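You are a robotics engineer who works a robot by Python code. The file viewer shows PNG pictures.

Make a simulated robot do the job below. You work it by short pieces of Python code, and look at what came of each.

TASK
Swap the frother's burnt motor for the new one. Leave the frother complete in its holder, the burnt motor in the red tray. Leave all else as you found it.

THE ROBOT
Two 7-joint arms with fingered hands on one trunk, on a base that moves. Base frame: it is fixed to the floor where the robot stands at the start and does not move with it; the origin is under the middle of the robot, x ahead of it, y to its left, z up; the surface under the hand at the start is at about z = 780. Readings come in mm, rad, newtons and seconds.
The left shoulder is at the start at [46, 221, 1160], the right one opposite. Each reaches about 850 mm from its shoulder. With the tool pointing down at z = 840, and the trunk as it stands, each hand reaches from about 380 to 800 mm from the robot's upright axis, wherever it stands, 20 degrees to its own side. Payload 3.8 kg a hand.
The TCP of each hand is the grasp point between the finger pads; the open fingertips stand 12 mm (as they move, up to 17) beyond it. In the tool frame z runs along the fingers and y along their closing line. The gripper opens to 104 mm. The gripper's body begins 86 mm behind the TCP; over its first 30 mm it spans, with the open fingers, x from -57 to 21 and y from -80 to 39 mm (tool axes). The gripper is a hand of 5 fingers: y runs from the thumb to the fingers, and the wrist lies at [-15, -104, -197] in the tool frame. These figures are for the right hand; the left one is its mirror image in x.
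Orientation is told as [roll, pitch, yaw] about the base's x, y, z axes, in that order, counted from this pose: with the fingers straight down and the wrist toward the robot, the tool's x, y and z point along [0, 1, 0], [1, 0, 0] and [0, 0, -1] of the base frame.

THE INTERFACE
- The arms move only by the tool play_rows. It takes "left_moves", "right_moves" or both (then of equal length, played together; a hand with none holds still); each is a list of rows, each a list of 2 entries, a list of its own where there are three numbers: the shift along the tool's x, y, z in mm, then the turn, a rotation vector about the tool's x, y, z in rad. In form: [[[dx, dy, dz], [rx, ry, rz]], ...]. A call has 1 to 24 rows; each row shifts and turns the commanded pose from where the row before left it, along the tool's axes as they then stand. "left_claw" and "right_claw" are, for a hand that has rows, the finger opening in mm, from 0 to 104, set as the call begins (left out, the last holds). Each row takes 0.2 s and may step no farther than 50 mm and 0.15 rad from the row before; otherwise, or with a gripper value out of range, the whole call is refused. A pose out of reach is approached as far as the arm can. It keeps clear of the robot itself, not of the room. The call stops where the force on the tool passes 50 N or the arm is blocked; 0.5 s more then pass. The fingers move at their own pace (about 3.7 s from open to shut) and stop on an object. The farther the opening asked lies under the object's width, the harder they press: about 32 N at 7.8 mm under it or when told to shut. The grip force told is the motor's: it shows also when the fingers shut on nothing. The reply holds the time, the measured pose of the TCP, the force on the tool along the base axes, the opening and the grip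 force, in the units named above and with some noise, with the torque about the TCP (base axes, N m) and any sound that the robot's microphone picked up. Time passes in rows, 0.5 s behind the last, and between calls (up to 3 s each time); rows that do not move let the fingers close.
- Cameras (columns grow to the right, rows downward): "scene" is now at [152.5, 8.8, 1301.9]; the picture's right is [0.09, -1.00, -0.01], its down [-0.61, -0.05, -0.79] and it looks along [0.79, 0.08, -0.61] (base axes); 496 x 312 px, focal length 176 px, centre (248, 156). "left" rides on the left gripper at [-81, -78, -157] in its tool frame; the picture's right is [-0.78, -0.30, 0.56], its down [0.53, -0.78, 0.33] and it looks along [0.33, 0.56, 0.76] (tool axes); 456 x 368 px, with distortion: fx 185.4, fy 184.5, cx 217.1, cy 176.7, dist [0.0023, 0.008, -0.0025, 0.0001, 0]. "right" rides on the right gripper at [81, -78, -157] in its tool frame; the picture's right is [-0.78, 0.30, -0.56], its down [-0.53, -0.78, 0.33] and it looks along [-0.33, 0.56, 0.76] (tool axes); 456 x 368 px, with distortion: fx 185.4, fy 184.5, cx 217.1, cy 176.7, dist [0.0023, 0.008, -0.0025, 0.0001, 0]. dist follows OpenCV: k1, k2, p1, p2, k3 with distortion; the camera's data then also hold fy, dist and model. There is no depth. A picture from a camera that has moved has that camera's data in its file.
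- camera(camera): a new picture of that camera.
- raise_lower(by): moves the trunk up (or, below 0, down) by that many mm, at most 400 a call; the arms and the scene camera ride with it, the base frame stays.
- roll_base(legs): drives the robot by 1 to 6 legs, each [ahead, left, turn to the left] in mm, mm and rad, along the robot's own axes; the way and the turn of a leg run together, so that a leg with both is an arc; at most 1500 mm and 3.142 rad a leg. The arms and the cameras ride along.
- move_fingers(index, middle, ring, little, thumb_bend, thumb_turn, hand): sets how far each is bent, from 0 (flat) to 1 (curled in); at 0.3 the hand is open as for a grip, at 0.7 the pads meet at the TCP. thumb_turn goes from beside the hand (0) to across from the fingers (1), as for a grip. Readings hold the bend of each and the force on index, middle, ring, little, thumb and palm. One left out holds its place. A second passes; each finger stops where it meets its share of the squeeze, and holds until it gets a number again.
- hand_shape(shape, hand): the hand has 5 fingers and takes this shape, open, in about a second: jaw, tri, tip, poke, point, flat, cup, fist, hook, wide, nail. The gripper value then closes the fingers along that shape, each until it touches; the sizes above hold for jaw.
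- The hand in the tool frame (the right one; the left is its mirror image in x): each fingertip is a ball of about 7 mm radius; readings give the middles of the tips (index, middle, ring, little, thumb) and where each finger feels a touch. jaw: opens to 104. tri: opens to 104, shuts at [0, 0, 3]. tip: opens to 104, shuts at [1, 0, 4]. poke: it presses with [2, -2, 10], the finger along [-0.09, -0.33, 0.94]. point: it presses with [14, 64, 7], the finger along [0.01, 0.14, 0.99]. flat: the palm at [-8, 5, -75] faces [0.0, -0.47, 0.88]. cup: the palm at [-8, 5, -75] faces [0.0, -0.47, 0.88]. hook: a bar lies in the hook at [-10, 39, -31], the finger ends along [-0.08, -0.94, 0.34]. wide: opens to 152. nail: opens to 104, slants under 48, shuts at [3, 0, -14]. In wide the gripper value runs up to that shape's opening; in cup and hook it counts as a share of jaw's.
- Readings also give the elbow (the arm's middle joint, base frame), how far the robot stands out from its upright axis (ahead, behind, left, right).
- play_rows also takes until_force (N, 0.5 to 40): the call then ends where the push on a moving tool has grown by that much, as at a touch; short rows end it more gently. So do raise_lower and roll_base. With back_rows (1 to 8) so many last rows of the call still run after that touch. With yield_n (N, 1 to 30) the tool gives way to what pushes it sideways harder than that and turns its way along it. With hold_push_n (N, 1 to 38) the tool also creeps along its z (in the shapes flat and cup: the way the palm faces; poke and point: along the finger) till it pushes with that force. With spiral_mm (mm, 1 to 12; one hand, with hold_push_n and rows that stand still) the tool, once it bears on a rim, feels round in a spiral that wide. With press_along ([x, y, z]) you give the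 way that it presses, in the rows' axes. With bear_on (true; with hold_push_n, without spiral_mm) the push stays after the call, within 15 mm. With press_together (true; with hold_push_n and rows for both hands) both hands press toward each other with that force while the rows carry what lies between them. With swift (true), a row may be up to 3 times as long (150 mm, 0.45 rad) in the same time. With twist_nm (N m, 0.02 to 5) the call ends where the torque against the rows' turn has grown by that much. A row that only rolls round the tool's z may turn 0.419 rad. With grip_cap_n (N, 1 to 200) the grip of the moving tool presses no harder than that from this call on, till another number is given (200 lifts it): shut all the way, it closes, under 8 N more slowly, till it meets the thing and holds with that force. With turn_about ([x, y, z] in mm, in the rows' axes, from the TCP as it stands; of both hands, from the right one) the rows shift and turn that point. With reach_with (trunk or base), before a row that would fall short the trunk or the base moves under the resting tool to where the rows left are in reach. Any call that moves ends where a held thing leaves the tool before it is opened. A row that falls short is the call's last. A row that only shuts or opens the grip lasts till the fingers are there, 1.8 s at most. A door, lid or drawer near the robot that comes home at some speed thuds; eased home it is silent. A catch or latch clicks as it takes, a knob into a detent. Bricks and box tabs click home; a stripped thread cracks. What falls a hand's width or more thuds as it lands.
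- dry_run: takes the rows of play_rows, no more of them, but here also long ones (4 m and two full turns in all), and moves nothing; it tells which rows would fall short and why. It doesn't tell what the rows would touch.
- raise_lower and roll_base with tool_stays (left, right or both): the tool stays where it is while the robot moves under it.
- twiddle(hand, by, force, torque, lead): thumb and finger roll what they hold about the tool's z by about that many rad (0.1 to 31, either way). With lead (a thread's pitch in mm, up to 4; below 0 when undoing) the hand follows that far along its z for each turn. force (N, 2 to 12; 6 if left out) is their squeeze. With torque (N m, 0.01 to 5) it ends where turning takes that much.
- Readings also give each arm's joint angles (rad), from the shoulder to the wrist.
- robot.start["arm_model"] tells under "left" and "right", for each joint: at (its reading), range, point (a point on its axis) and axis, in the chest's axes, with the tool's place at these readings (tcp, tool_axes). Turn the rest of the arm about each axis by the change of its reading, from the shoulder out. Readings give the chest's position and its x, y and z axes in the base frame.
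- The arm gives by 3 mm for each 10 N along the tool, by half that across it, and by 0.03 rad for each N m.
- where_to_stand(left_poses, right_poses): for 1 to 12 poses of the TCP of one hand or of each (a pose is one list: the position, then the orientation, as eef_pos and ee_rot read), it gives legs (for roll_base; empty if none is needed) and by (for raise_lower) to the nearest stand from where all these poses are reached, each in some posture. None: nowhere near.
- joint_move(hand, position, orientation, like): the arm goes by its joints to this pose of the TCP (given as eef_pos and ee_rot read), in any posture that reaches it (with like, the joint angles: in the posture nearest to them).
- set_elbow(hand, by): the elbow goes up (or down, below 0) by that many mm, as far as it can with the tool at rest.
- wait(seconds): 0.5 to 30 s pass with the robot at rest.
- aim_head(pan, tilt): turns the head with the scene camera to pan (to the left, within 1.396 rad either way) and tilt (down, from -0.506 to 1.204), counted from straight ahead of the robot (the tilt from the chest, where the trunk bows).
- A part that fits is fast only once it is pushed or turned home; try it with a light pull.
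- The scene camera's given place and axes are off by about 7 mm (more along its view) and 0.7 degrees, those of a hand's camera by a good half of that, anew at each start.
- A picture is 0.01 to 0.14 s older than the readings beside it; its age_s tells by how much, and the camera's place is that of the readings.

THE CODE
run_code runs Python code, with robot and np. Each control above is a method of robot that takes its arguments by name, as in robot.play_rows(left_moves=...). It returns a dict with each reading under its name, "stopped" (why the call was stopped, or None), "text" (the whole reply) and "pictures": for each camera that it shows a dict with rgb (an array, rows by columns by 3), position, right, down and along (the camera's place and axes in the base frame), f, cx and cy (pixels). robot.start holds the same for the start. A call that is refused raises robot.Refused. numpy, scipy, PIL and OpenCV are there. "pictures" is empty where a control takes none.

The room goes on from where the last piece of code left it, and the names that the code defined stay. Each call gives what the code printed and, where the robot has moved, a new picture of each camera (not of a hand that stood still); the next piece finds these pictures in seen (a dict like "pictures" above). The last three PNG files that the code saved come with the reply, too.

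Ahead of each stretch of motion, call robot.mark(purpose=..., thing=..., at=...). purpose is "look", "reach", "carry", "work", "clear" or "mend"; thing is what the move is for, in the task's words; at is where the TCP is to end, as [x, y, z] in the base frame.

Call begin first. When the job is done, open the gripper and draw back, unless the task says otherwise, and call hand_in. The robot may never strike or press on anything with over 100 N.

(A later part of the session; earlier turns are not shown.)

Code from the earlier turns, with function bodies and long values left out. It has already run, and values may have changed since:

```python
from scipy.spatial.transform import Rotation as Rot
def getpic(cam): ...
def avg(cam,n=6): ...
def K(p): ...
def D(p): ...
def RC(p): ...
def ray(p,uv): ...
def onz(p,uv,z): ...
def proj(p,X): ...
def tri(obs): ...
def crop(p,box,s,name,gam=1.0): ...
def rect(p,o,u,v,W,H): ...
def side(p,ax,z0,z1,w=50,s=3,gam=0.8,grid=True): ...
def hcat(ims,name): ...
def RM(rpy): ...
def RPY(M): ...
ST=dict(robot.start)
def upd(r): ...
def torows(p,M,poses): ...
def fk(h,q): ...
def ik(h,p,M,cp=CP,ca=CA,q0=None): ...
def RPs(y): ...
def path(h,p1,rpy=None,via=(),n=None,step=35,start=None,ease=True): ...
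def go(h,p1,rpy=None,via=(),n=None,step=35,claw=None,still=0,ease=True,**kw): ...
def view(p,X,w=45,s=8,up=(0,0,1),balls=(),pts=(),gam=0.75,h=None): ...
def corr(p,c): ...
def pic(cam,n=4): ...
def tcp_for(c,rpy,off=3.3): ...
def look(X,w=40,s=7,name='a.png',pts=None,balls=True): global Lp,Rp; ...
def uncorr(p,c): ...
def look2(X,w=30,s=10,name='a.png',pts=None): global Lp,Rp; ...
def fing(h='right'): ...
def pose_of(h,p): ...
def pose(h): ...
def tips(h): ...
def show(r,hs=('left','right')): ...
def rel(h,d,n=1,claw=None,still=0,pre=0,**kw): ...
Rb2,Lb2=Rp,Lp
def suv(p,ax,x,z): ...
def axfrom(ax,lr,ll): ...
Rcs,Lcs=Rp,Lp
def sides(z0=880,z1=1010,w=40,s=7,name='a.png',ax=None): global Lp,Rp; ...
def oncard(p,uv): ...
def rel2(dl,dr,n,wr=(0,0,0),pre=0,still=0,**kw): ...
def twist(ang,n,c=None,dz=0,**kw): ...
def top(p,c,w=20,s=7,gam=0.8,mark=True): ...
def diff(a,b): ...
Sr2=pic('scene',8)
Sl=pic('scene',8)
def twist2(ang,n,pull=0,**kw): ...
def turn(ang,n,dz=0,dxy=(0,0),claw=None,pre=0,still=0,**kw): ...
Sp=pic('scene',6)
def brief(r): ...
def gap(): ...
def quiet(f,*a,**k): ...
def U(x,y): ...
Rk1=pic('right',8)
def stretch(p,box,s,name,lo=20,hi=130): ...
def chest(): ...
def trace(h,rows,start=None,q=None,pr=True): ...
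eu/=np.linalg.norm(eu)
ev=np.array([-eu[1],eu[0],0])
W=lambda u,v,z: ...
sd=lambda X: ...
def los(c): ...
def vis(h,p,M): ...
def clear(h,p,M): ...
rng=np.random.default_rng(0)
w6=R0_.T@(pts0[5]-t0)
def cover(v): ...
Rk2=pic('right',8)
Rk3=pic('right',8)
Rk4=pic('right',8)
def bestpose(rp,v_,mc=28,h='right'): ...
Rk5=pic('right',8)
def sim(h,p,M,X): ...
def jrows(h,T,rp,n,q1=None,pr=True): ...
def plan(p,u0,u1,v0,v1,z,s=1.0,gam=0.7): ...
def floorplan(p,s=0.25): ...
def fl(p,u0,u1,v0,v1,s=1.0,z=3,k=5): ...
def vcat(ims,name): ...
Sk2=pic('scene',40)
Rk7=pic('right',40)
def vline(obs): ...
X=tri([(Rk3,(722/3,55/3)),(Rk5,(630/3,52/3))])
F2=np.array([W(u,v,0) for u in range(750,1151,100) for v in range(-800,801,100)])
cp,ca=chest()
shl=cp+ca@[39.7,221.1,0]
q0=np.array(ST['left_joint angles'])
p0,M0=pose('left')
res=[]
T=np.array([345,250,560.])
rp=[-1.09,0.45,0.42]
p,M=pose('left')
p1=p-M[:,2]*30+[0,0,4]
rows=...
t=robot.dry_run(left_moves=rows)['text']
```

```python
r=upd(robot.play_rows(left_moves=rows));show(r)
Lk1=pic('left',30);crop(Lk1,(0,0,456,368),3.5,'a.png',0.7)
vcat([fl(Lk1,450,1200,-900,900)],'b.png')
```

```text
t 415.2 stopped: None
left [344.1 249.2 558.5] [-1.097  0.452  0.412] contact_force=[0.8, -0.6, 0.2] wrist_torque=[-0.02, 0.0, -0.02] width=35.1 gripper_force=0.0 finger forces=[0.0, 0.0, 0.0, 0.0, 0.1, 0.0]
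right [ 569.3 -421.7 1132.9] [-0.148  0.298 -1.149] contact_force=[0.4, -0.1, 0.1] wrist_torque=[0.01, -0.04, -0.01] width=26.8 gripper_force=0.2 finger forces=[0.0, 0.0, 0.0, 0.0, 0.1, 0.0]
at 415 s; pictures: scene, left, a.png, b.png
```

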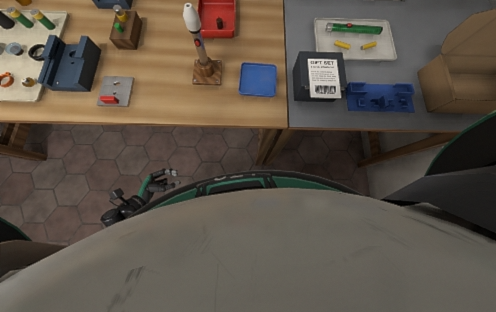

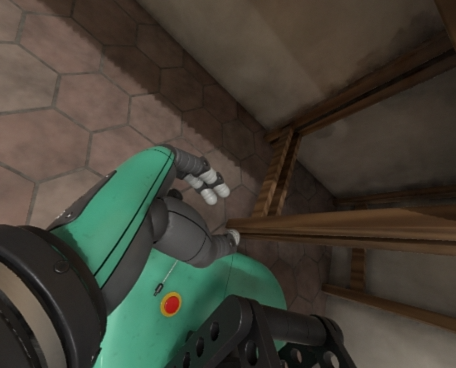

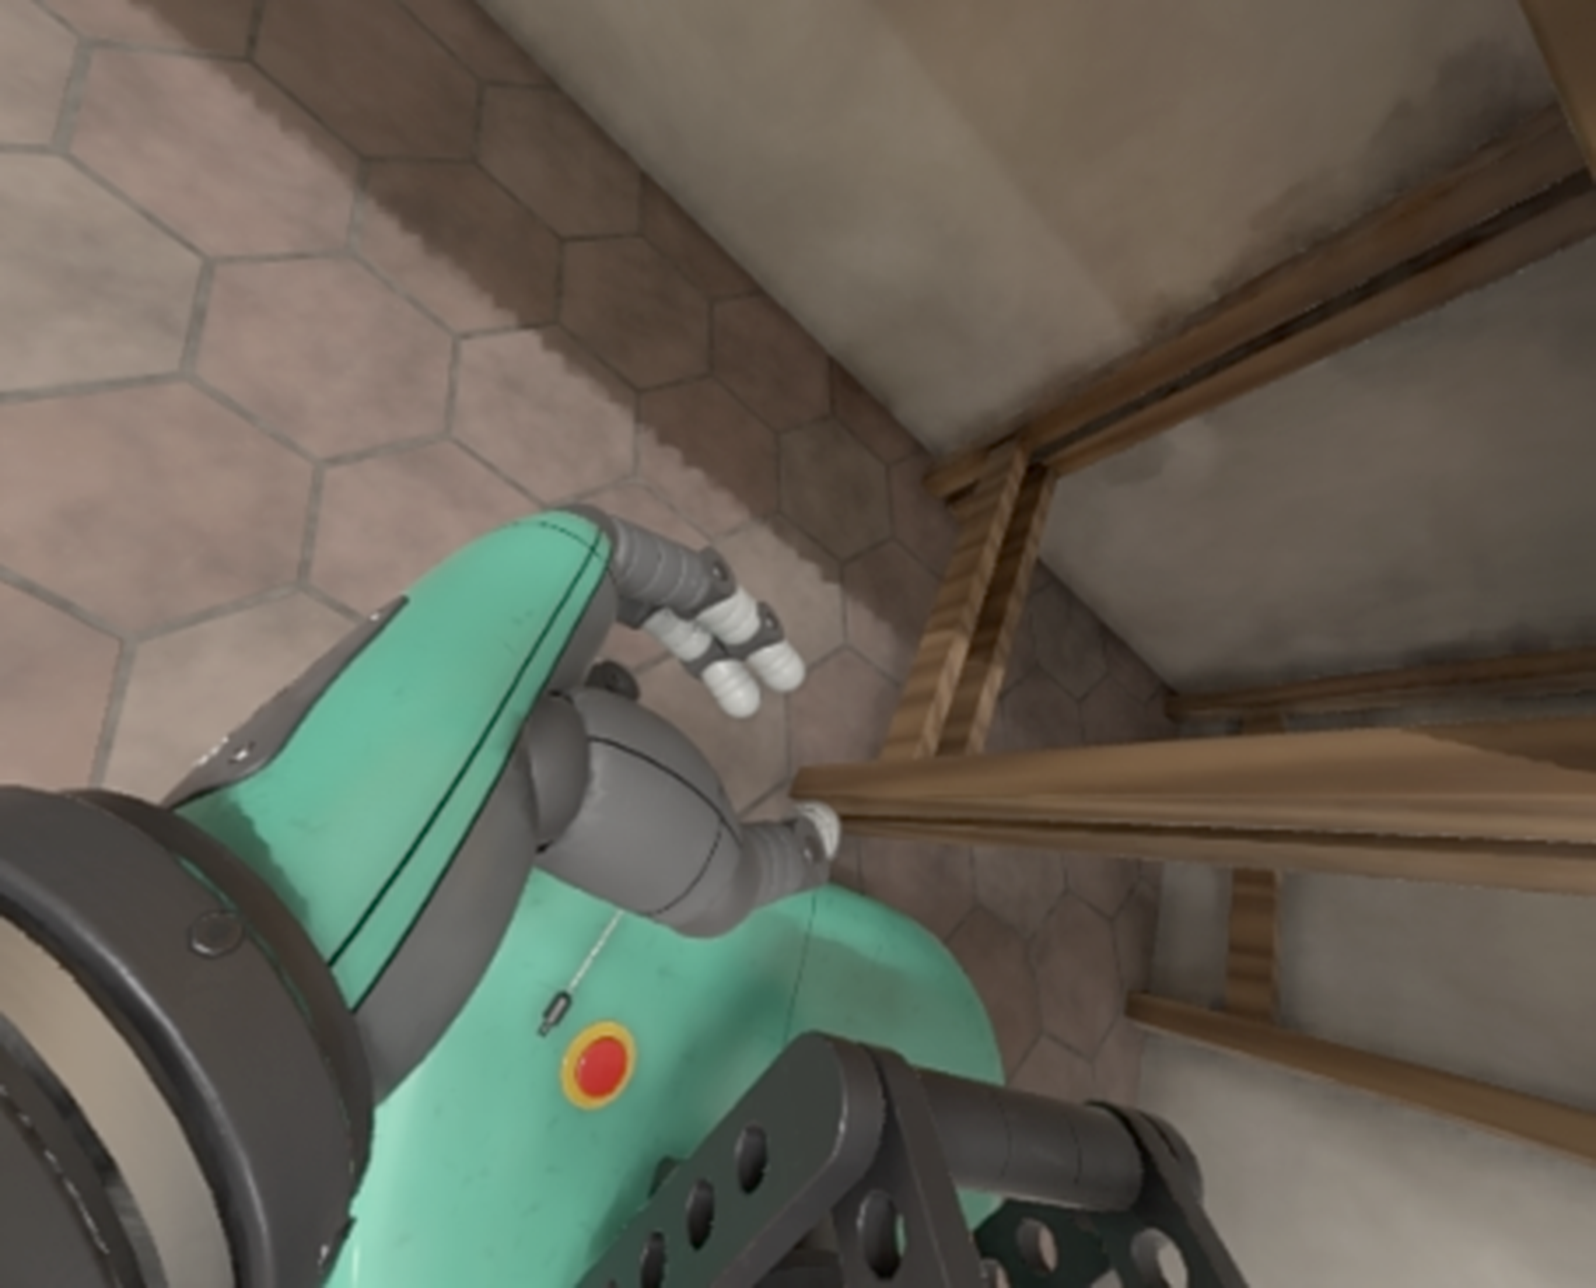

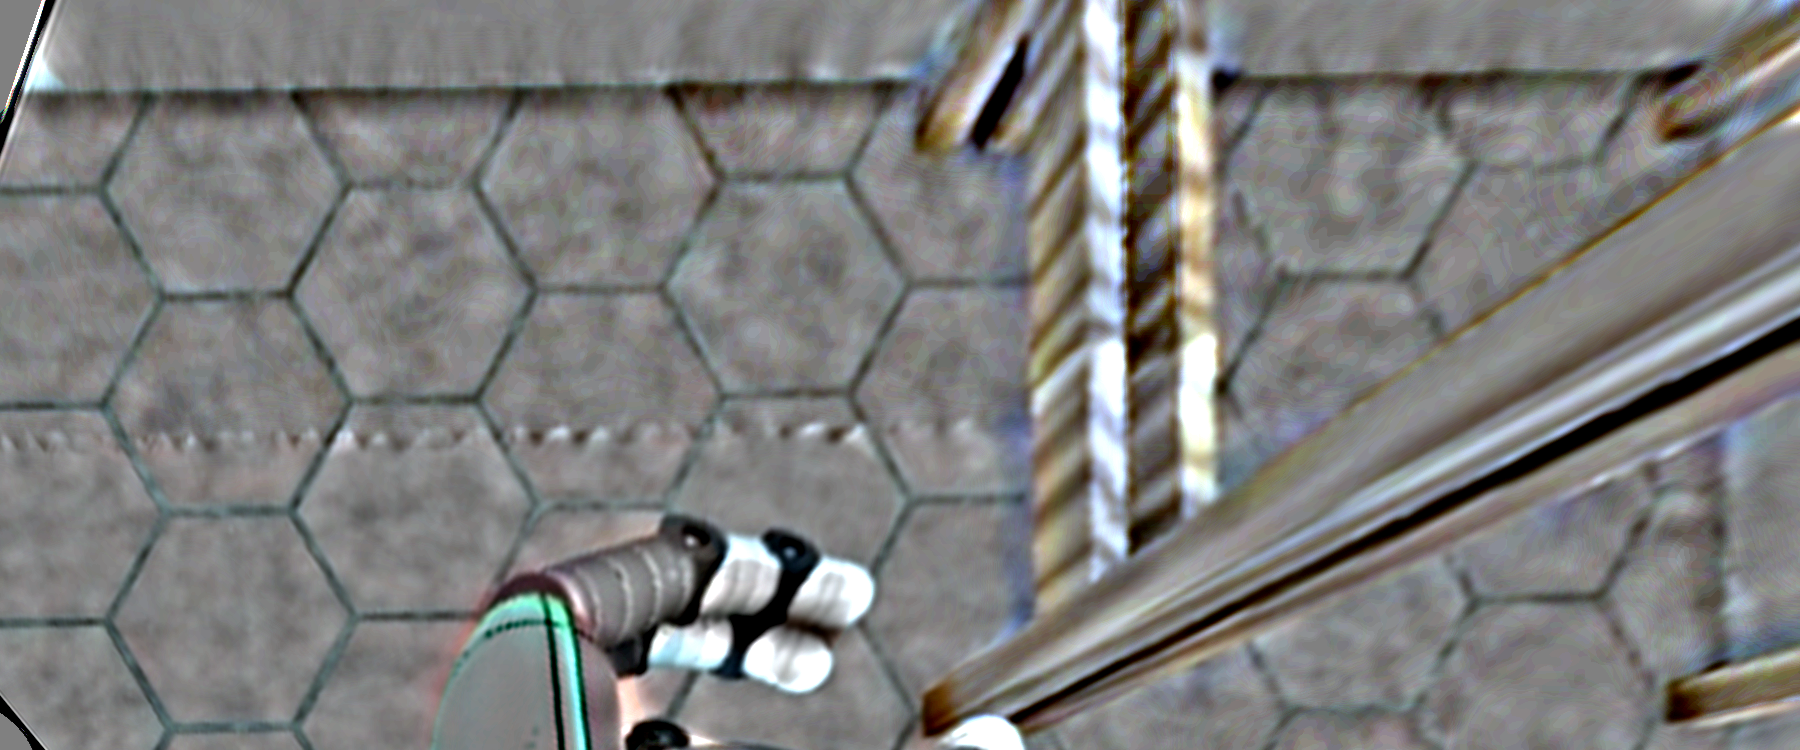

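```python
a=crop(Lk1,(135,245,205,325),10,'a.png',0.8);b=crop(Rcs,(30,290,110,368),10,'a.png',0.8);c=crop(Rb2,(70,295,150,368),10,'a.png',0.8);hcat([a,b,c],'a.png')
print(r['text'])
```

```text
time_s: 415.2
left_eef_pos: [343.2, 247.7, 557.7]
left_ee_rot: [-1.098, 0.454, 0.417]
left_contact_force: [0.8, -0.6, 0.2]
left_wrist_torque: [-0.02, 0.0, -0.02]
left_width: 35.1
left_gripper_force: 0.0
left_shape: tri
left_bend: [0.57, 0.57, 0.95, 0.96, 0.55, 1.0]
left_finger forces: [0.0, 0.0, 0.0, 0.0, 0.1, 0.0]
left_fingertips: [[-8.9, 22.7, 4.1], [9.8, 24.3, 4.6], [24.9, -6.9, -55.6], [35.7, -7.7, -61.9], [-0.1, -25.0, 3.1]]
left_joint angles: [-0.501, 0.239, 0.23, 1.351, 1.812, -0.794, -0.361]
left_elbow: [13.7, 297.3, 918.9]
right_eef_pos: [568.4, -420.3, 1133.0]
right_ee_rot: [-0.146, 0.297, -1.15]
right_contact_force: [0.4, -0.1, 0.1]
right_wrist_torque: [0.01, -0.04, -0.01]
right_width: 26.8
right_gripper_force: 0.2
right_shape: tri
right_bend: [0.6, 0.6, 0.95, 0.96, 0.6, 1.0]
right_finger forces: [0.0, 0.0, 0.0, 0.0, 0.1, 0.0]
right_fingertips: [[9.6, 20.6, 3.7], [-8.6, 19.7, 3.9], [-24.7, -7.2, -56.3], [-35.8, -7.8, -61.8], [0.0, -19.3, 3.0]]
right_joint angles: [2.457, 1.159, -1.986, 1.597, 1.491, -1.951, 1.375]
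right_elbow: [266.9, -476.7, 1251.4]
left joints allow a turn about the tool's z of: [0.873, -2.618]
trunk travel left (down, up): [-240.0, 216.0]
robot x, y, heading: [111.0, -0.2, -0.004]
stands out: [515.0, 354.0, 441.0, 546.0]
chest position: [116.8, 0.1, 1167.0]
chest axes: [[0.9923, 0.0, -0.1241], [0.0, 1.0, 0.0], [0.1241, 0.0, 0.9923]]
head pan, tilt: [-0.15, 1.199]
at 415 s; pictures: none, as the robot has not moved
```

```python
hcat([a,b,c],'d.png');print(a.size,b.size,c.size)
hcat([a,b],'e.png')
```

```text
(700, 800) (800, 780) (800, 730)
at 415 s; pictures: e.png
```

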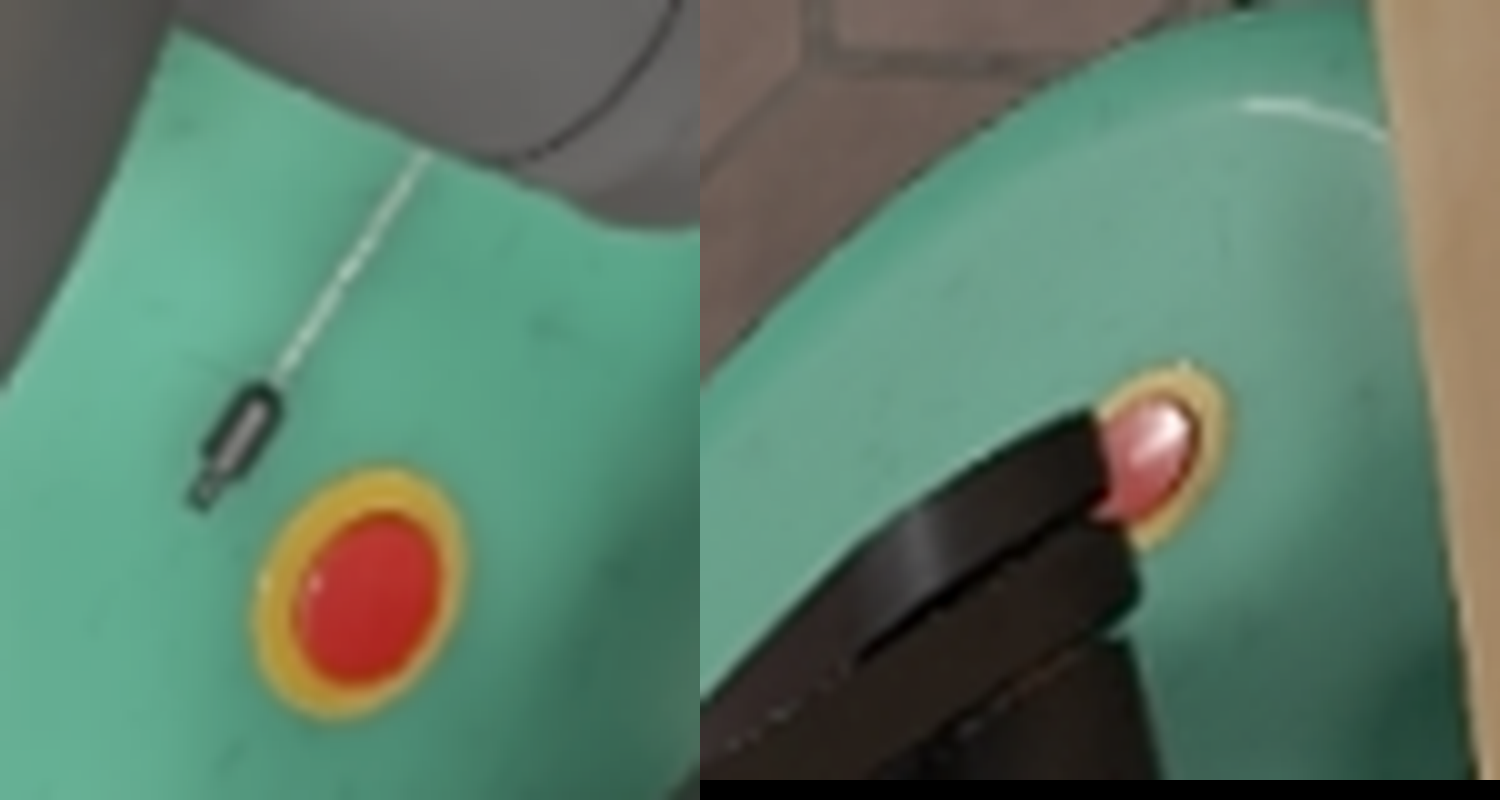

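```python
ES,e=tri([(Lk1,(135+36.8-.5,245+60-.5)),(Rcs,(30+44.5-.5,290+46-.5))]);print(ES,e)
for z in (ES[2]-10,ES[2],ES[2]+10):
    hub=onz(Lk1,(135+24.2-.5,245+43-.5),z);wi=onz(Lk1,(135+42.5-.5,245+15.5-.5),z+4);pg=onz(Lk1,(135+19.5-.5,245+50.5-.5),z-1)
    print(z,hub.round(1),wi.round(1),pg.round(1),np.linalg.norm(hub-pg))
print('estop dia',np.linalg.norm(onz(Lk1,(135+42,245+48),ES[2]-8)-onz(Lk1,(135+29.5,245+70.5),ES[2]-8)))
hub=onz(Lk1,(135+24.2-.5,245+43-.5),ES[2])
for yaw in (-1.57,1.57):
  for dz in (60,20,0,-15):
    w=robot.where_to_stand(left_poses=[[*(hub+[0,0,dz]).tolist(),0,0,yaw]]);print(yaw,dz,w if not isinstance(w,dict) else w['text'])
```

```text
[190.2 137.6 259.1] [0.6, 0.6]
249.10000000000002 [214.5 175.5 249.1] [278.7 156.8 253.1] [198.7 179.5 248.1] 16.383313421814602
259.1 [216.3 179.  259.1] [279.1 160.8 263.1] [200.8 183.  258.1] 16.0383456886616
269.1 [218.  182.6 269.1] [279.5 164.8 273.1] [202.8 186.4 268.1] 15.693411357782388
estop dia 47.61455177104521
-1.57 60 legs: [[0.0, -75.0, 0.0]]
by: -200.0
-1.57 20 legs: [[-75.0, 0.0, 0.0]]
by: -200.0
-1.57 0 legs: [[-150.0, -75.0, 0.0]]
by: -200.0
-1.57 -15 legs: [[-150.0, -75.0, 0.0]]
by: -200.0
1.57 60 legs: [[-150.0, 0.0, 0.0]]
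by: -200.0
1.57 20 legs: [[0.0, -150.0, 0.0]]
by: -200.0
1.57 0 legs: [[0.0, -150.0, 0.0]]
by: -200.0
1.57 -15 legs: [[0.0, -150.0, 0.0]]
by: -200.0
at 415 s; pictures: scene
```

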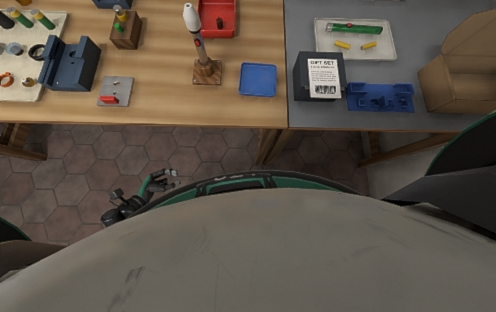

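```python
import time
def wts(p,rp,h='left'):
    w=robot.where_to_stand(**{h+'_poses':[[*map(float,p),*map(float,rp)]]});return w
w=wts([215,177,400],[0,0,-1.57]);print({k:v for k,v in w.items() if k!='pictures'})
def okk(p,rp):
    w=wts(p,rp);return ('%d'%w['by'] if w.get('legs')==[] else '-')
t0=time.time()
for rp in ([0,0,-1.85],[-0.3,0,-1.85],[0,-0.3,-1.85],[0,-0.6,-1.85],[0,0,0],[0,0.4,0],[0,0,-0.8]):
    print(rp,[[okk([x,y,z],rp) for z in (400,340,300,280,260,240)] for x,y in ((215,177),(300,152))],round(time.time()-t0))
```

```text
{'stopped': None, 'text': 'legs: [[0.0, -75.0, 0.0]]\nby: -100.0', 'legs': [[0.0, -75.0, 0.0]], 'by': -100.0}
[0, 0, -1.85] [['-', '-', '-', '-', '-', '-'], ['-', '-', '-', '-200', '-', '-']] 1
[-0.3, 0, -1.85] [['-', '-', '-', '-', '-', '-'], ['-', '-', '-', '-200', '-', '-']] 2
[0, -0.3, -1.85] [['-', '-', '-', '-', '-', '-'], ['-', '-', '-200', '-', '-', '-']] 4
[0, -0.6, -1.85] [['-', '-', '-', '-', '-', '-'], ['-', '-', '-200', '-', '-', '-']] 5
[0, 0, 0] [['-', '-', '-', '-', '-', '-'], ['-', '-', '-', '-', '-', '-']] 6
[0, 0.4, 0] [['-', '-', '-', '-', '-', '-'], ['-', '-', '-', '-', '-', '-']] 7
[0, 0, -0.8] [['-', '-', '-', '-', '-', '-'], ['-', '-', '-', '-', '-', '-']] 8
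at 415 s; pictures: scene
```

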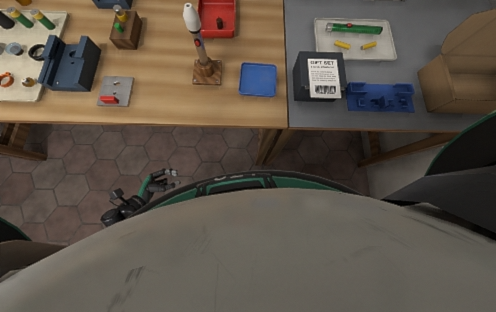

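```python
def dry(p1,rp,h='left',via=None):
    p,M=PM[h];M1=RM(rp);ps=[(np.array(v,float),M1) for v in (via or [])]+[(np.array(p1,float),M1)]
    return robot.dry_run(**{h+'_moves':torows(p,M,ps)})['text'].split('\n')[0]
PM={h:pose(h) for h in('left','right')}
for P_ in ([215,177,420],[215,177,330],[215,177,260],[280,160,420],[280,160,330],[280,160,260],[215,260,330],[215,260,260]):
    print(P_,dry(P_,[0,0,-1.85]))
```

```text
[215, 177, 420] left hand would fall short: row 1 (row 1: the arm would meet the robot's body; short by 74.0 mm and 0.96 rad; no clear posture reaches the last pose from here; it does with the base 0.0 mm ahead and -100.0 to the left; with reach_with the robot looks for a place from which the rows are in reach)
[215, 177, 330] left hand would fall short: row 1 (row 1: the arm is stretched; short by 137.0 mm and 1.309 rad; no clear posture reaches the last pose from here; it does with the base -100.0 mm ahead and 0.0 to the left and the trunk moved by -150.0; with reach_with the robot looks for a place from which the rows are in reach)
[215, 177, 260] left hand would fall short: row 1 (row 1: the arm is stretched; short by 224.0 mm and 1.763 rad; no clear posture reaches the last pose from here; with reach_with the robot looks for a place from which the rows are in reach)
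[280, 160, 420] left hand would fall short: row 1 (row 1: the arm would meet the robot's body; short by 19.0 mm and 0.279 rad; no clear posture reaches the last pose from here; it does with the base 71.0 mm ahead and -71.0 to the left; with reach_with the robot looks for a place from which the rows are in reach)
[280, 160, 330] left hand would fall short: row 1 (row 1: the arm is stretched; short by 137.0 mm and 1.431 rad; no clear posture reaches the last pose from here; it does with the base -71.0 mm ahead and 71.0 to the left and the trunk moved by -150.0; with reach_with the robot looks for a place from which the rows are in reach)
[280, 160, 260] left hand would fall short: row 1 (row 1: the arm is stretched; short by 217.0 mm and 1.798 rad; no clear posture reaches the last pose from here; it does with the base -71.0 mm ahead and -71.0 to the left and the trunk moved by -150.0; with reach_with the robot looks for a place from which the rows are in reach)
[215, 260, 330] left hand would fall short: row 1 (row 1: the arm is stretched; short by 157.0 mm and 1.571 rad; the last pose is in reach with the trunk moved by -100.0 mm; with reach_with the robot looks for a place from which the rows are in reach)
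[215, 260, 260] left hand would fall short: row 1 (row 1: the arm is stretched; short by 230.0 mm and 1.868 rad; no clear posture reaches the last pose from here; it does with the base -71.0 mm ahead and -71.0 to the left and the trunk moved by -150.0; with reach_with the robot looks for a place from which the rows are in reach)
at 415 s; pictures: scene
```

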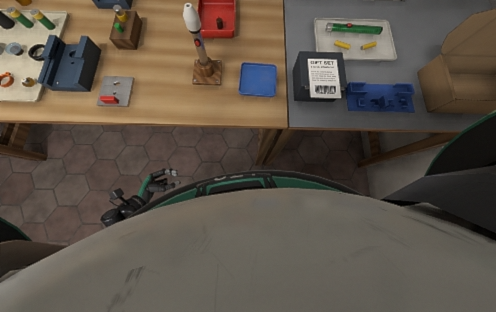

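```python
robot.mark(purpose='mend',thing="frother's whisk",at=[344,249,368])
r=upd(robot.raise_lower(by=-190));show(r)
for k in ['chest position','chest axes','trunk travel left (down, up)','left_elbow','left_joint angles','right_elbow']:print(k,r[k])
Lk2=pic('left',12);crop(Lk2,(0,0,456,368),3.5,'a.png',0.7)
```

```text
t 418.0 stopped: None
left [343.4 248.8 370.9] [-1.093  0.449  0.416] contact_force=[0.0, -0.1, 0.1] wrist_torque=[-0.03, -0.02, 0.0] width=35.1 gripper_force=0.1 finger forces=[0.0, 0.0, 0.0, 0.1, 0.1, 0.0]
right [ 596.2 -421.   880.3] [-0.267  0.35  -1.189] contact_force=[-0.1, 0.7, -0.5] wrist_torque=[0.01, -0.04, 0.0] width=26.8 gripper_force=0.2 finger forces=[0.0, 0.0, 0.0, 0.0, 0.1, 0.0]
  | the right hand was carried 28.0 mm aside
chest position [200.5, 0.3, 952.7]
chest axes [[0.9107, -0.0002, -0.413], [0.0001, 1.0, -0.0002], [0.413, 0.0001, 0.9107]]
trunk travel left (down, up) [-50.0, 406.0]
left_elbow [35.3, 249.3, 724.3]
left_joint angles [-0.426, 0.061, 0.426, 1.566, 1.723, -0.942, -0.398]
right_elbow [322.3, -488.4, 1016.1]
at 418 s; pictures: scene, right, left, a.png
```

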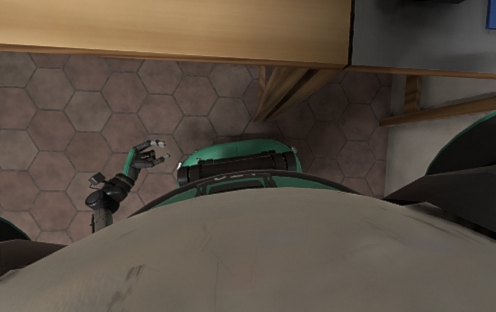

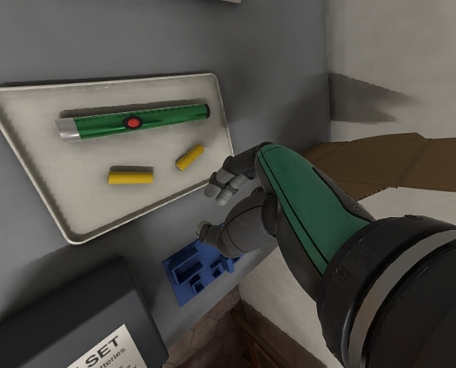

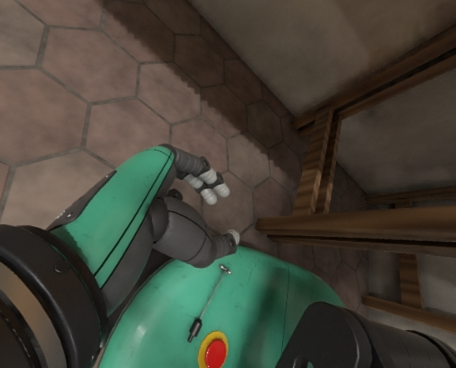

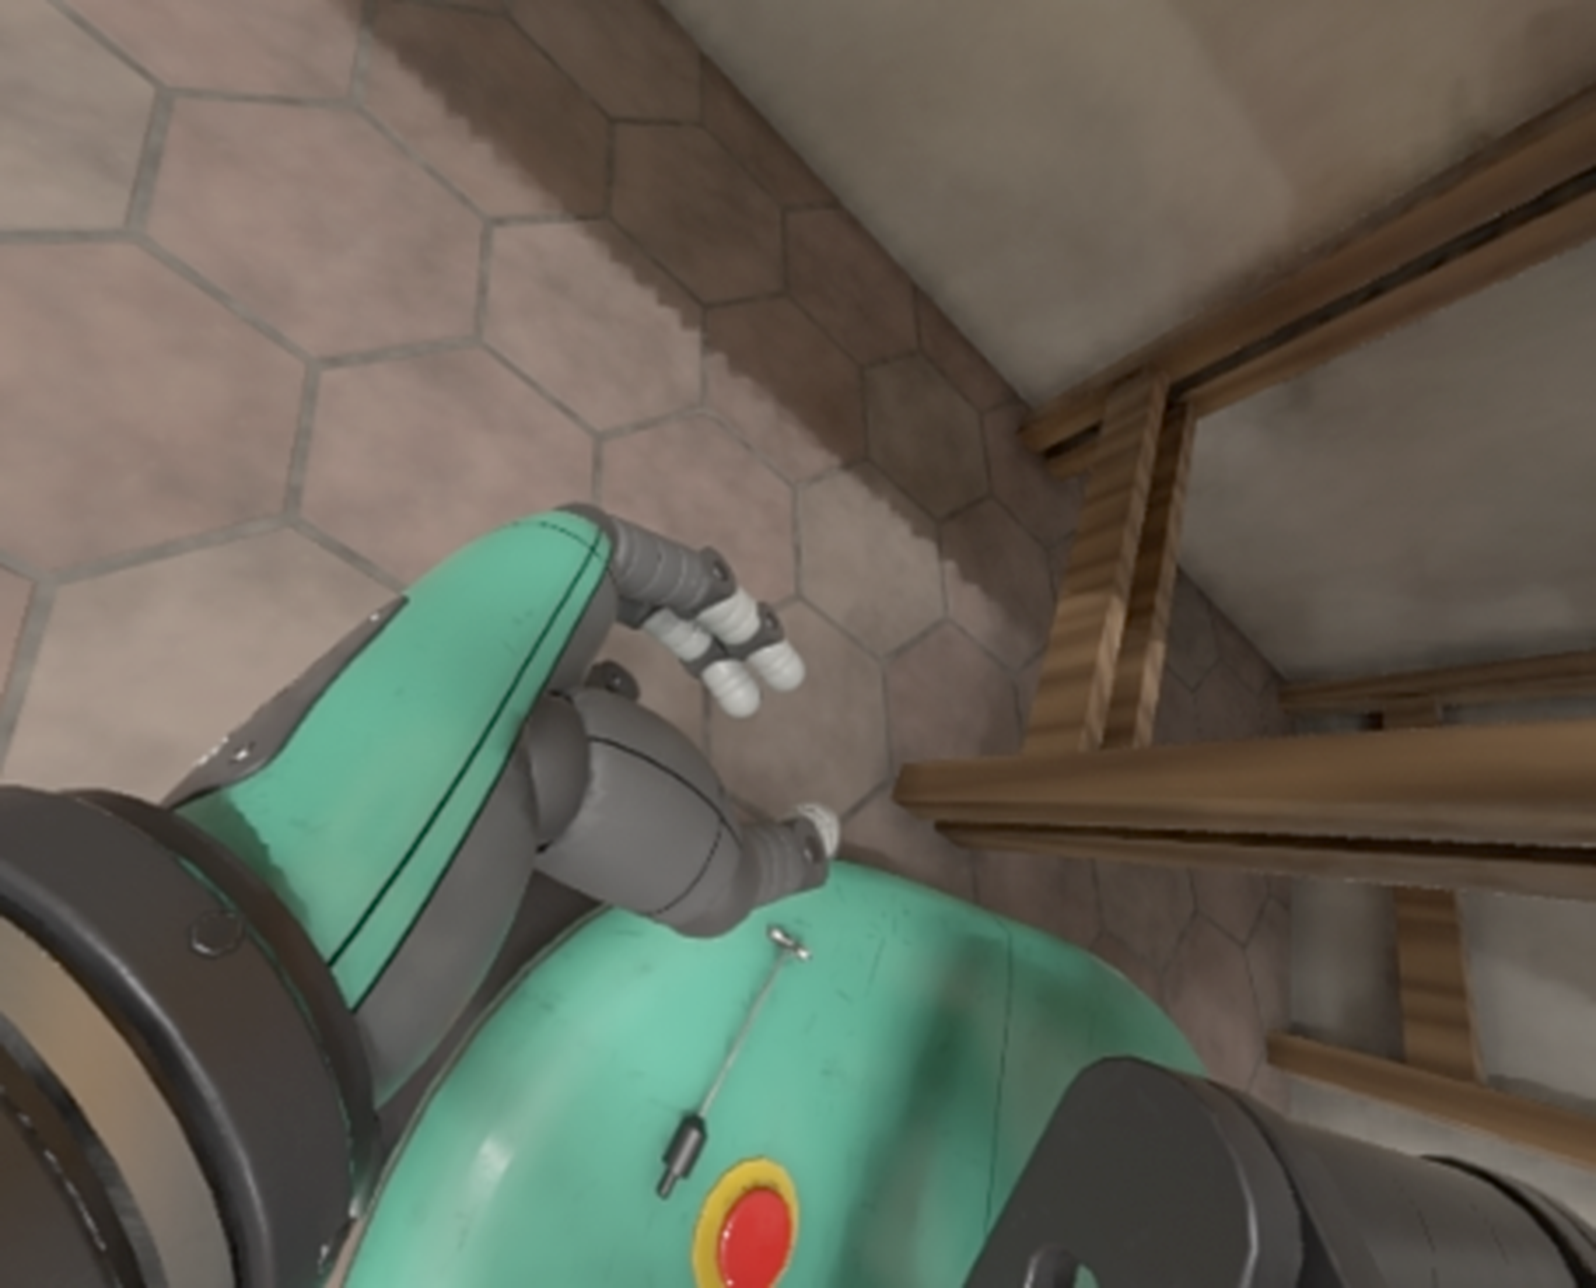

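```python
k=lambda x,y:(x/3.5-.5,y/3.5-.5)
HUB,e=tri([(Lk1,(158.7,287.5)),(Lk2,k(686,1148))]);print(HUB,e)
print(tri([(Lk1,(135+36.8-.5,245+60-.5)),(Lk2,k(756,1240)),(Rcs,(30+44.5-.5,290+46-.5))]))
PEG,e=tri([(Lk1,(135+19.5-.5,245+50.5-.5)),(Lk2,k(663,1195))]);print(PEG,e)
for z in (245,255,265,275):
    RING=onz(Lk2,k(789,944),z);print(RING,np.linalg.norm(RING-HUB))
PM={h:pose(h) for h in('left','right')}
for rp in ([0,0,-1.85],[0,-0.4,-1.85],[0,-0.8,-1.85],[0,0,0],[-0.5,0,0]):
  for xy in (HUB[:2],(280,160),(300,153)):
    print(rp,xy)
    for z in (320,280,255):
        t=dry([*xy,z],rp,via=[[320,280,370],[*xy,330]]);print('   ',z,t[t.find('row'):t.find('; with reach')][:230])
```

```text
5.   ] 91.19635328175829
[292.509 148.14  255.   ] 85.32006871671372
[292.64  155.137 265.   ] 80.87150747578754
[292.771 162.134 275.   ] 78.09503594106417
[0, 0, -1.85] [218.1 185. ]
    320 row 2, 3 (row 2: the arm would meet the robot's body; short by 69.0 mm and 0.0 rad; the last pose is in reach with the trunk moved by 150.0 mm
    280 row 2, 3 (row 2: the arm would meet the robot's body; short by 69.0 mm and 0.0 rad; the last pose is in reach with the trunk moved by 50.0 mm
    255 row 2, 3 (row 2: the arm would meet the robot's body; short by 69.0 mm and 0.0 rad; no clear posture reaches the last pose from here; it does with the base -200.0 mm ahead and 0.0 to the left
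[0, 0, -1.85] (280, 160)
    320 row 2, 3 (row 2: the arm would meet the robot's body; short by 54.0 mm and 0.0 rad; the last pose is in reach with the trunk moved by 150.0 mm
    280 row 2, 3 (row 2: the arm would meet the robot's body; short by 54.0 mm and 0.0 rad; the last pose is in reach with the trunk moved by 50.0 mm
    255 row 2, 3 (row 2: the arm would meet the robot's body; short by 54.0 mm and 0.0 rad; no clear posture reaches the last pose from here; it does with the base -200.0 mm ahead and 0.0 to the left
[0, 0, -1.85] (300, 153)
    320 row 2, 3 (row 2: the arm would meet the robot's body; short by 35.0 mm and 0.0 rad; the last pose is in reach with the trunk moved by 100.0 mm
    280 row 2, 3 (row 2: the arm would meet the robot's body; short by 35.0 mm and 0.0 rad; another posture of the arm reaches the last pose
    255 row 2, 3 (row 2: the arm would meet the robot's body; short by 35.0 mm and 0.0 rad; no clear posture reaches the last pose from here; it does with the base -71.0 mm ahead and -71.0 to the left
[0, -0.4, -1.85] [218.1 185. ]
    320 row 2, 3 (row 2: the arm would meet the robot's body; short by 45.0 mm and 0.0 rad; the last pose is in reach with the trunk moved by 100.0 mm
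    280 row 2, 3 (row 2: the arm would meet the robot's body; short by 45.0 mm and 0.0 rad; no clear posture reaches the last pose from here; it does with the base -71.0 mm ahead and -71.0 to the left
    255 row 2, 3 (row 2: the arm would meet the robot's body; short by 45.0 mm and 0.0 rad; no clear posture reaches the last pose from here
[0, -0.4, -1.85] (280, 160)
    320 row 2, 3 (row 2: the arm would meet the robot's body; short by 40.0 mm and 0.0 rad; no clear posture reaches the last pose from here; it does with the base -71.0 mm ahead and 71.0 to the left; it does with the tool turned by [0.14
    280 row 2, 3 (row 2: the arm would meet the robot's body; short by 40.0 mm and 0.0 rad; no clear posture reaches the last pose from here; it does with the base -100.0 mm ahead and 0.0 to the left
    255 row 2, 3 (row 2: the arm would meet the robot's body; short by 40.0 mm and 0.0 rad; no clear posture reaches the last pose from here
[0, -0.4, -1.85] (300, 153)
    320 row 2, 3 (row 2: the arm would meet the robot's body; short by 19.0 mm and 0.0 rad; the last pose is in reach with the trunk moved by 50.0 mm
    280 row 2, 3 (row 2: the arm would meet the robot's body; short by 19.0 mm and 0.0 rad; no clear posture reaches the last pose from here; it does with the base -100.0 mm ahead and 0.0 to the left
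    255 row 2, 3 (row 2: the arm would meet the robot's body; short by 19.0 mm and 0.0 rad; no clear posture reaches the last pose from here
[0, -0.8, -1.85] [218.1 185. ]
    320 row 2, 3 (row 2: the arm would meet the robot's body; short by 27.0 mm and 0.0 rad; no clear posture reaches the last pose from here
    280 row 2, 3 (row 2: the arm would meet the robot's body; short by 27.0 mm and 0.0 rad; no clear posture reaches the last pose from here
    255 row 2, 3 (row 2: the arm would meet the robot's body; short by 27.0 mm and 0.0 rad; no clear posture reaches the last pose from here
[0, -0.8, -1.85] (280, 160)
    320 row 2, 3 (row 2: the arm would meet the robot's body; short by 29.0 mm and 0.0 rad; no clear posture reaches the last pose from here
    280 row 2, 3 (row 2: the arm would meet the robot's body; short by 29.0 mm and 0.0 rad; no clear posture reaches the last pose from here
    255 row 2, 3 (row 2: the arm would meet the robot's body; short by 29.0 mm and 0.0 rad; no clear posture reaches the last pose from here
[0, -0.8, -1.85] (300, 153)
    320 row is in reac
    280 row 3 (row 3: the arm would meet the robot's body; short by 16.0 mm and 0.0 rad; no clear posture reaches the last pose from here
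    255 row 3 (row 3: the arm would meet the robot's body; short by 39.0 mm and 0.0 rad; no clear posture reaches the last pose from here
[0, 0, 0] [218.1 185. ]
    320 row 2, 3 (row 2: the arm would meet the robot's body; short by 15.0 mm and 0.0 rad; no clear posture reaches the last pose from here; it does with the base -71.0 mm ahead and -71.0 to the left; it does with the tool turned by [-0.
    280 row 2, 3 (row 2: the arm would meet the robot's body; short by 15.0 mm and 0.0 rad; no clear posture reaches the last pose from here; it does with the base -71.0 mm ahead and -71.0 to the left
    255 row 2, 3 (row 2: the arm would meet the robot's body; short by 15.0 mm and 0.0 rad; no clear posture reaches the last pose from here; it does with the base -200.0 mm ahead and 0.0 to the left
[0, 0, 0] (280, 160)
    320 row 2, 3 (row 2: the arm would meet the robot's body; short by 38.0 mm and 0.0 rad; no clear posture reaches the last pose from here; it does with the base -71.0 mm ahead and -71.0 to the left; it does with the tool turned by [-0.
    280 row 2, 3 (row 2: the arm would meet the robot's body; short by 38.0 mm and 0.0 rad; no clear posture reaches the last pose from here; it does with the base -71.0 mm ahead and -71.0 to the left
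    255 row 2, 3 (row 2: the arm would meet the robot's body; short by 38.0 mm and 0.0 rad; no clear posture reaches the last pose from here; it does with the base -71.0 mm ahead and -71.0 to the left
[0, 0, 0] (300, 153)
    320 row 2, 3 (row 2: the arm would meet the robot's body; short by 43.0 mm and 0.0 rad; no clear posture reaches the last pose from here; it does with the base -71.0 mm ahead and -71.0 to the left; it does with the tool turned by [0.0
    280 row 2, 3 (row 2: the arm would meet the robot's body; short by 43.0 mm and 0.0 rad; no clear posture reaches the last pose from here; it does with the base -71.0 mm ahead and -71.0 to the left
    255 row 2, 3 (row 2: the arm would meet the robot's body; short by 43.0 mm and 0.0 rad; no clear posture reaches the last pose from here; it does with the base -71.0 mm ahead and -71.0 to the left
[-0.5, 0, 0] [218.1 185. ]
    320 row is in reac
    280 row is in reac
    255 row 3 (row 3: the arm would meet the robot's body; short by 28.0 mm and 0.0 rad; no clear posture reaches the last pose from here; it does with the base -200.0 mm ahead and 0.0 to the left
[-0.5, 0, 0] (280, 160)
    320 row 2 (row 2: the arm would meet the robot's body; short by 6.0 mm and 0.0 rad; another posture of the arm reaches the last pose
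    280 row 2 (row 2: the arm would meet the robot's body; short by 6.0 mm and 0.0 rad; no clear posture reaches the last pose from here; it does with the base -100.0 mm ahead and 0.0 to the left
    255 row 2, 3 (row 2: the arm would meet the robot's body; short by 6.0 mm and 0.0 rad; no clear posture reaches the last pose from here; it does with the base -71.0 mm ahead and -71.0 to the left
[-0.5, 0, 0] (300, 153)
    320 row 2, 3 (row 2: the arm would meet the robot's body; short by 14.0 mm and 0.0 rad; the last pose is in reach with the trunk moved by 100.0 mm
    280 row 2 (row 2: the arm would meet the robot's body; short by 14.0 mm and 0.0 rad; no clear posture reaches the last pose from here; it does with the base -100.0 mm ahead and 0.0 to the left
    255 row 2, 3 (row 2: the arm would meet the robot's body; short by 14.0 mm and 0.0 rad; no clear posture reaches the last pose from here; it does with the base -100.0 mm ahead and 0.0 to the left
at 418 s; pictures: scene
```

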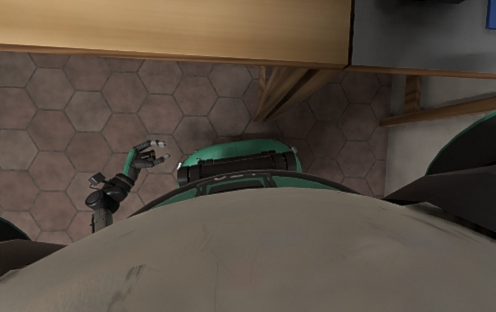

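```python
print(HUB,PEG,tri([(Lk1,(135+36.8-.5,245+60-.5)),(Lk2,k(756,1240)),(Rcs,(30+44.5-.5,290+46-.5))]))
import re
def lowest(xy,rp,z0=300,dz=2.0,pre=[320,290,370]):
    zs=z0-dz*np.arange(22);t=dry([*xy,zs[-1]],rp,via=[pre]+[[*xy,z] for z in zs[:-1]])
    if 'every row' in t:return zs[-1]
    i=int(re.search(r'row (\d+)',t).group(1));return zs[i-3] if i>2 else None
for rp in ([0,0,-1.85],[0,-0.4,-1.85],[0,-0.8,-1.85],[0,0,0],[-0.5,0,0],[-0.8,0,0],[-0.5,0,-0.3],[-1.1,0,-0.3]):
    print(rp,[lowest(xy,rp) for xy in ((220,250),(220,215),(218,185),(290,160))])
```

```text
[218.1 185.  274.6] [203.4 188.8 273.7] (array([190.2, 137.7, 262.3]), [1.0, 2.2, 1.8])
[0, 0, -1.85] [np.float64(276.0), None, None, None]
[0, -0.4, -1.85] [np.float64(284.0), np.float64(286.0), None, np.float64(286.0)]
[0, -0.8, -1.85] [np.float64(296.0), np.float64(292.0), None, np.float64(292.0)]
[0, 0, 0] [np.float64(276.0), np.float64(276.0), None, None]
[-0.5, 0, 0] [np.float64(280.0), np.float64(280.0), np.float64(280.0), np.float64(280.0)]
[-0.8, 0, 0] [np.float64(280.0), np.float64(280.0), np.float64(280.0), np.float64(282.0)]
[-0.5, 0, -0.3] [np.float64(280.0), np.float64(280.0), np.float64(280.0), np.float64(280.0)]
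[-1.1, 0, -0.3] [np.float64(286.0), np.float64(282.0), np.float64(292.0), np.float64(286.0)]
at 418 s; pictures: scene
```

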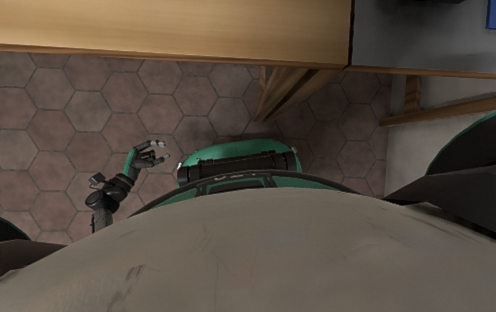

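```python
robot.mark(purpose='mend',thing="frother's whisk",at=[218,185,262])
r=upd(robot.raise_lower(by=75,tool_stays='left'));show(r)
r=upd(robot.hand_shape(shape='nail',hand='left'));show(r)
for k_ in ['chest position','chest axes','left_elbow','left_joint angles']:print(k_,r[k_])
RING=onz(Lk2,k(789,944),280);a_=RING-HUB;az=np.arctan2(a_[1],a_[0]);print(RING,az);YW=az-np.pi/2
T=np.array([*HUB[:2],305.]);rows=path('left',T,[0,0,YW],via=[[300,300,370],[225,230,350]],n=20)
print(robot.dry_run(left_moves=rows)['text']);print(max(np.linalg.norm(x[0]) for x in rows),max(np.linalg.norm(x[1]) for x in rows))
```

```text
t 419.8 stopped: None
left [343.6 250.2 368.6] [-1.09   0.452  0.42 ] contact_force=[0.8, 0.2, 0.5] wrist_torque=[0.04, -0.01, 0.0] width=35.1 gripper_force=0.1 finger forces=[0.0, 0.0, 0.0, 0.1, 0.2, 0.0]
right [ 598.2 -420.9  952.2] [-0.27   0.351 -1.187] contact_force=[-0.6, 0.6, 0.5] wrist_torque=[-0.01, 0.0, 0.01] width=26.8 gripper_force=0.0 finger forces=[0.0, 0.0, 0.0, 0.0, 0.0, 0.0]
t 420.7 stopped: None
left [343.5 249.8 368.6] [-1.09   0.452  0.419] contact_force=[0.5, 0.7, 0.4] wrist_torque=[0.03, 0.02, -0.01] width=99.1 gripper_force=0.1 finger forces=[0.0, 0.0, 0.1, 0.0, 0.1, 0.0]
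right [ 597.3 -421.8  954. ] [-0.27   0.352 -1.189] contact_force=[-0.4, -0.8, 0.1] wrist_torque=[-0.01, 0.02, 0.05] width=26.8 gripper_force=0.1 finger forces=[0.1, 0.0, 0.0, 0.0, 0.0, 0.1]
chest position [163.2, -1.0, 1044.0]
chest axes [[0.9592, 0.0, -0.2826], [0.0, 1.0, 0.0001], [0.2826, -0.0001, 0.9592]]
left_elbow [91.2, 264.2, 761.1]
left_joint angles [-0.192, 0.103, 0.421, 1.002, 1.749, -0.967, -0.649]
[292.837 165.632 280.   ] -0.25356691857267527
left hand would fall short: row 17, 18, 19, 20 (row 17: the arm would meet the robot's body; short by 7.0 mm and 0.105 rad; the last pose is in reach with the trunk moved by 50.0 mm; with reach_with the robot looks for a place from which the rows are in reach)
left fingertips at the last pose, as now bent (base frame): [[204.0, 126.0, 303.0], [229.0, 184.0, 347.0], [245.0, 183.0, 360.0], [256.0, 181.0, 367.0], [234.0, 240.0, 303.0]]
11.842981878902902 0.16675118441490594
at 421 s; pictures: scene, right, left
```

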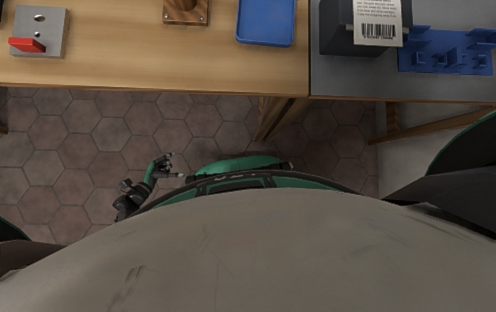

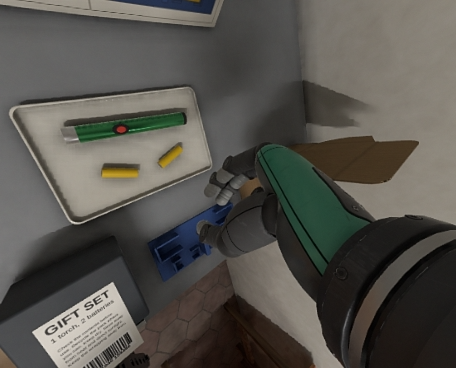

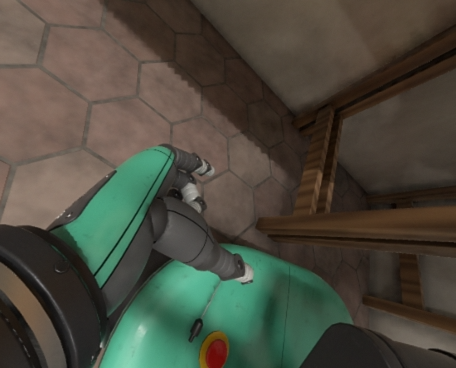

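```python
My=RM([0,0,YW]);T=np.array([*HUB[:2],298.])-My[:,1]*22
rows=path('left',T,[0,0,YW],via=[[300,300,370],[235,260,345]],n=23)
t=robot.dry_run(left_moves=rows)['text'];print(t);assert 'every row' in t
r=upd(robot.play_rows(left_moves=rows,left_claw=24));show(r);fing('left');print(r['left_joint angles'])
Lk3=pic('left',8);crop(Lk3,(0,0,456,368),3.5,'a.png',0.7)
PM={h:pose(h) for h in('left','right')}
print(lowest(HUB[:2],[0,0,YW],z0=290,pre=PM['left'][0]))
```

```text
every row is in reach
left fingertips at the last pose, as now bent (base frame): [[210.0, 148.0, 296.0], [234.0, 206.0, 340.0], [250.0, 205.0, 353.0], [261.0, 203.0, 360.0], [239.0, 261.0, 296.0]]
t 425.7 stopped: None
left [223.5 204.8 300. ] [ 0.001  0.002 -1.82 ] contact_force=[0.0, 0.5, -0.5] wrist_torque=[0.02, 0.0, 0.02] width=24.5 gripper_force=0.1 finger forces=[0.1, 0.0, 0.0, 0.0, 0.0, 0.0]
right [ 597.6 -421.7  953.6] [-0.27   0.352 -1.189] contact_force=[0.0, -0.1, -1.2] wrist_torque=[0.0, -0.01, 0.03] width=26.8 gripper_force=0.0 finger forces=[0.0, 0.0, 0.0, 0.1, 0.0, 0.1]
left tips [[-3.0, 20.8, -14.4], [9.6, -3.1, -46.6], [-2.1, -19.4, -14.5]] touch None
[-0.232, 0.281, -0.133, 1.197, 1.068, -0.988, -2.346]
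248.0
at 426 s; pictures: scene, left, a.png
```

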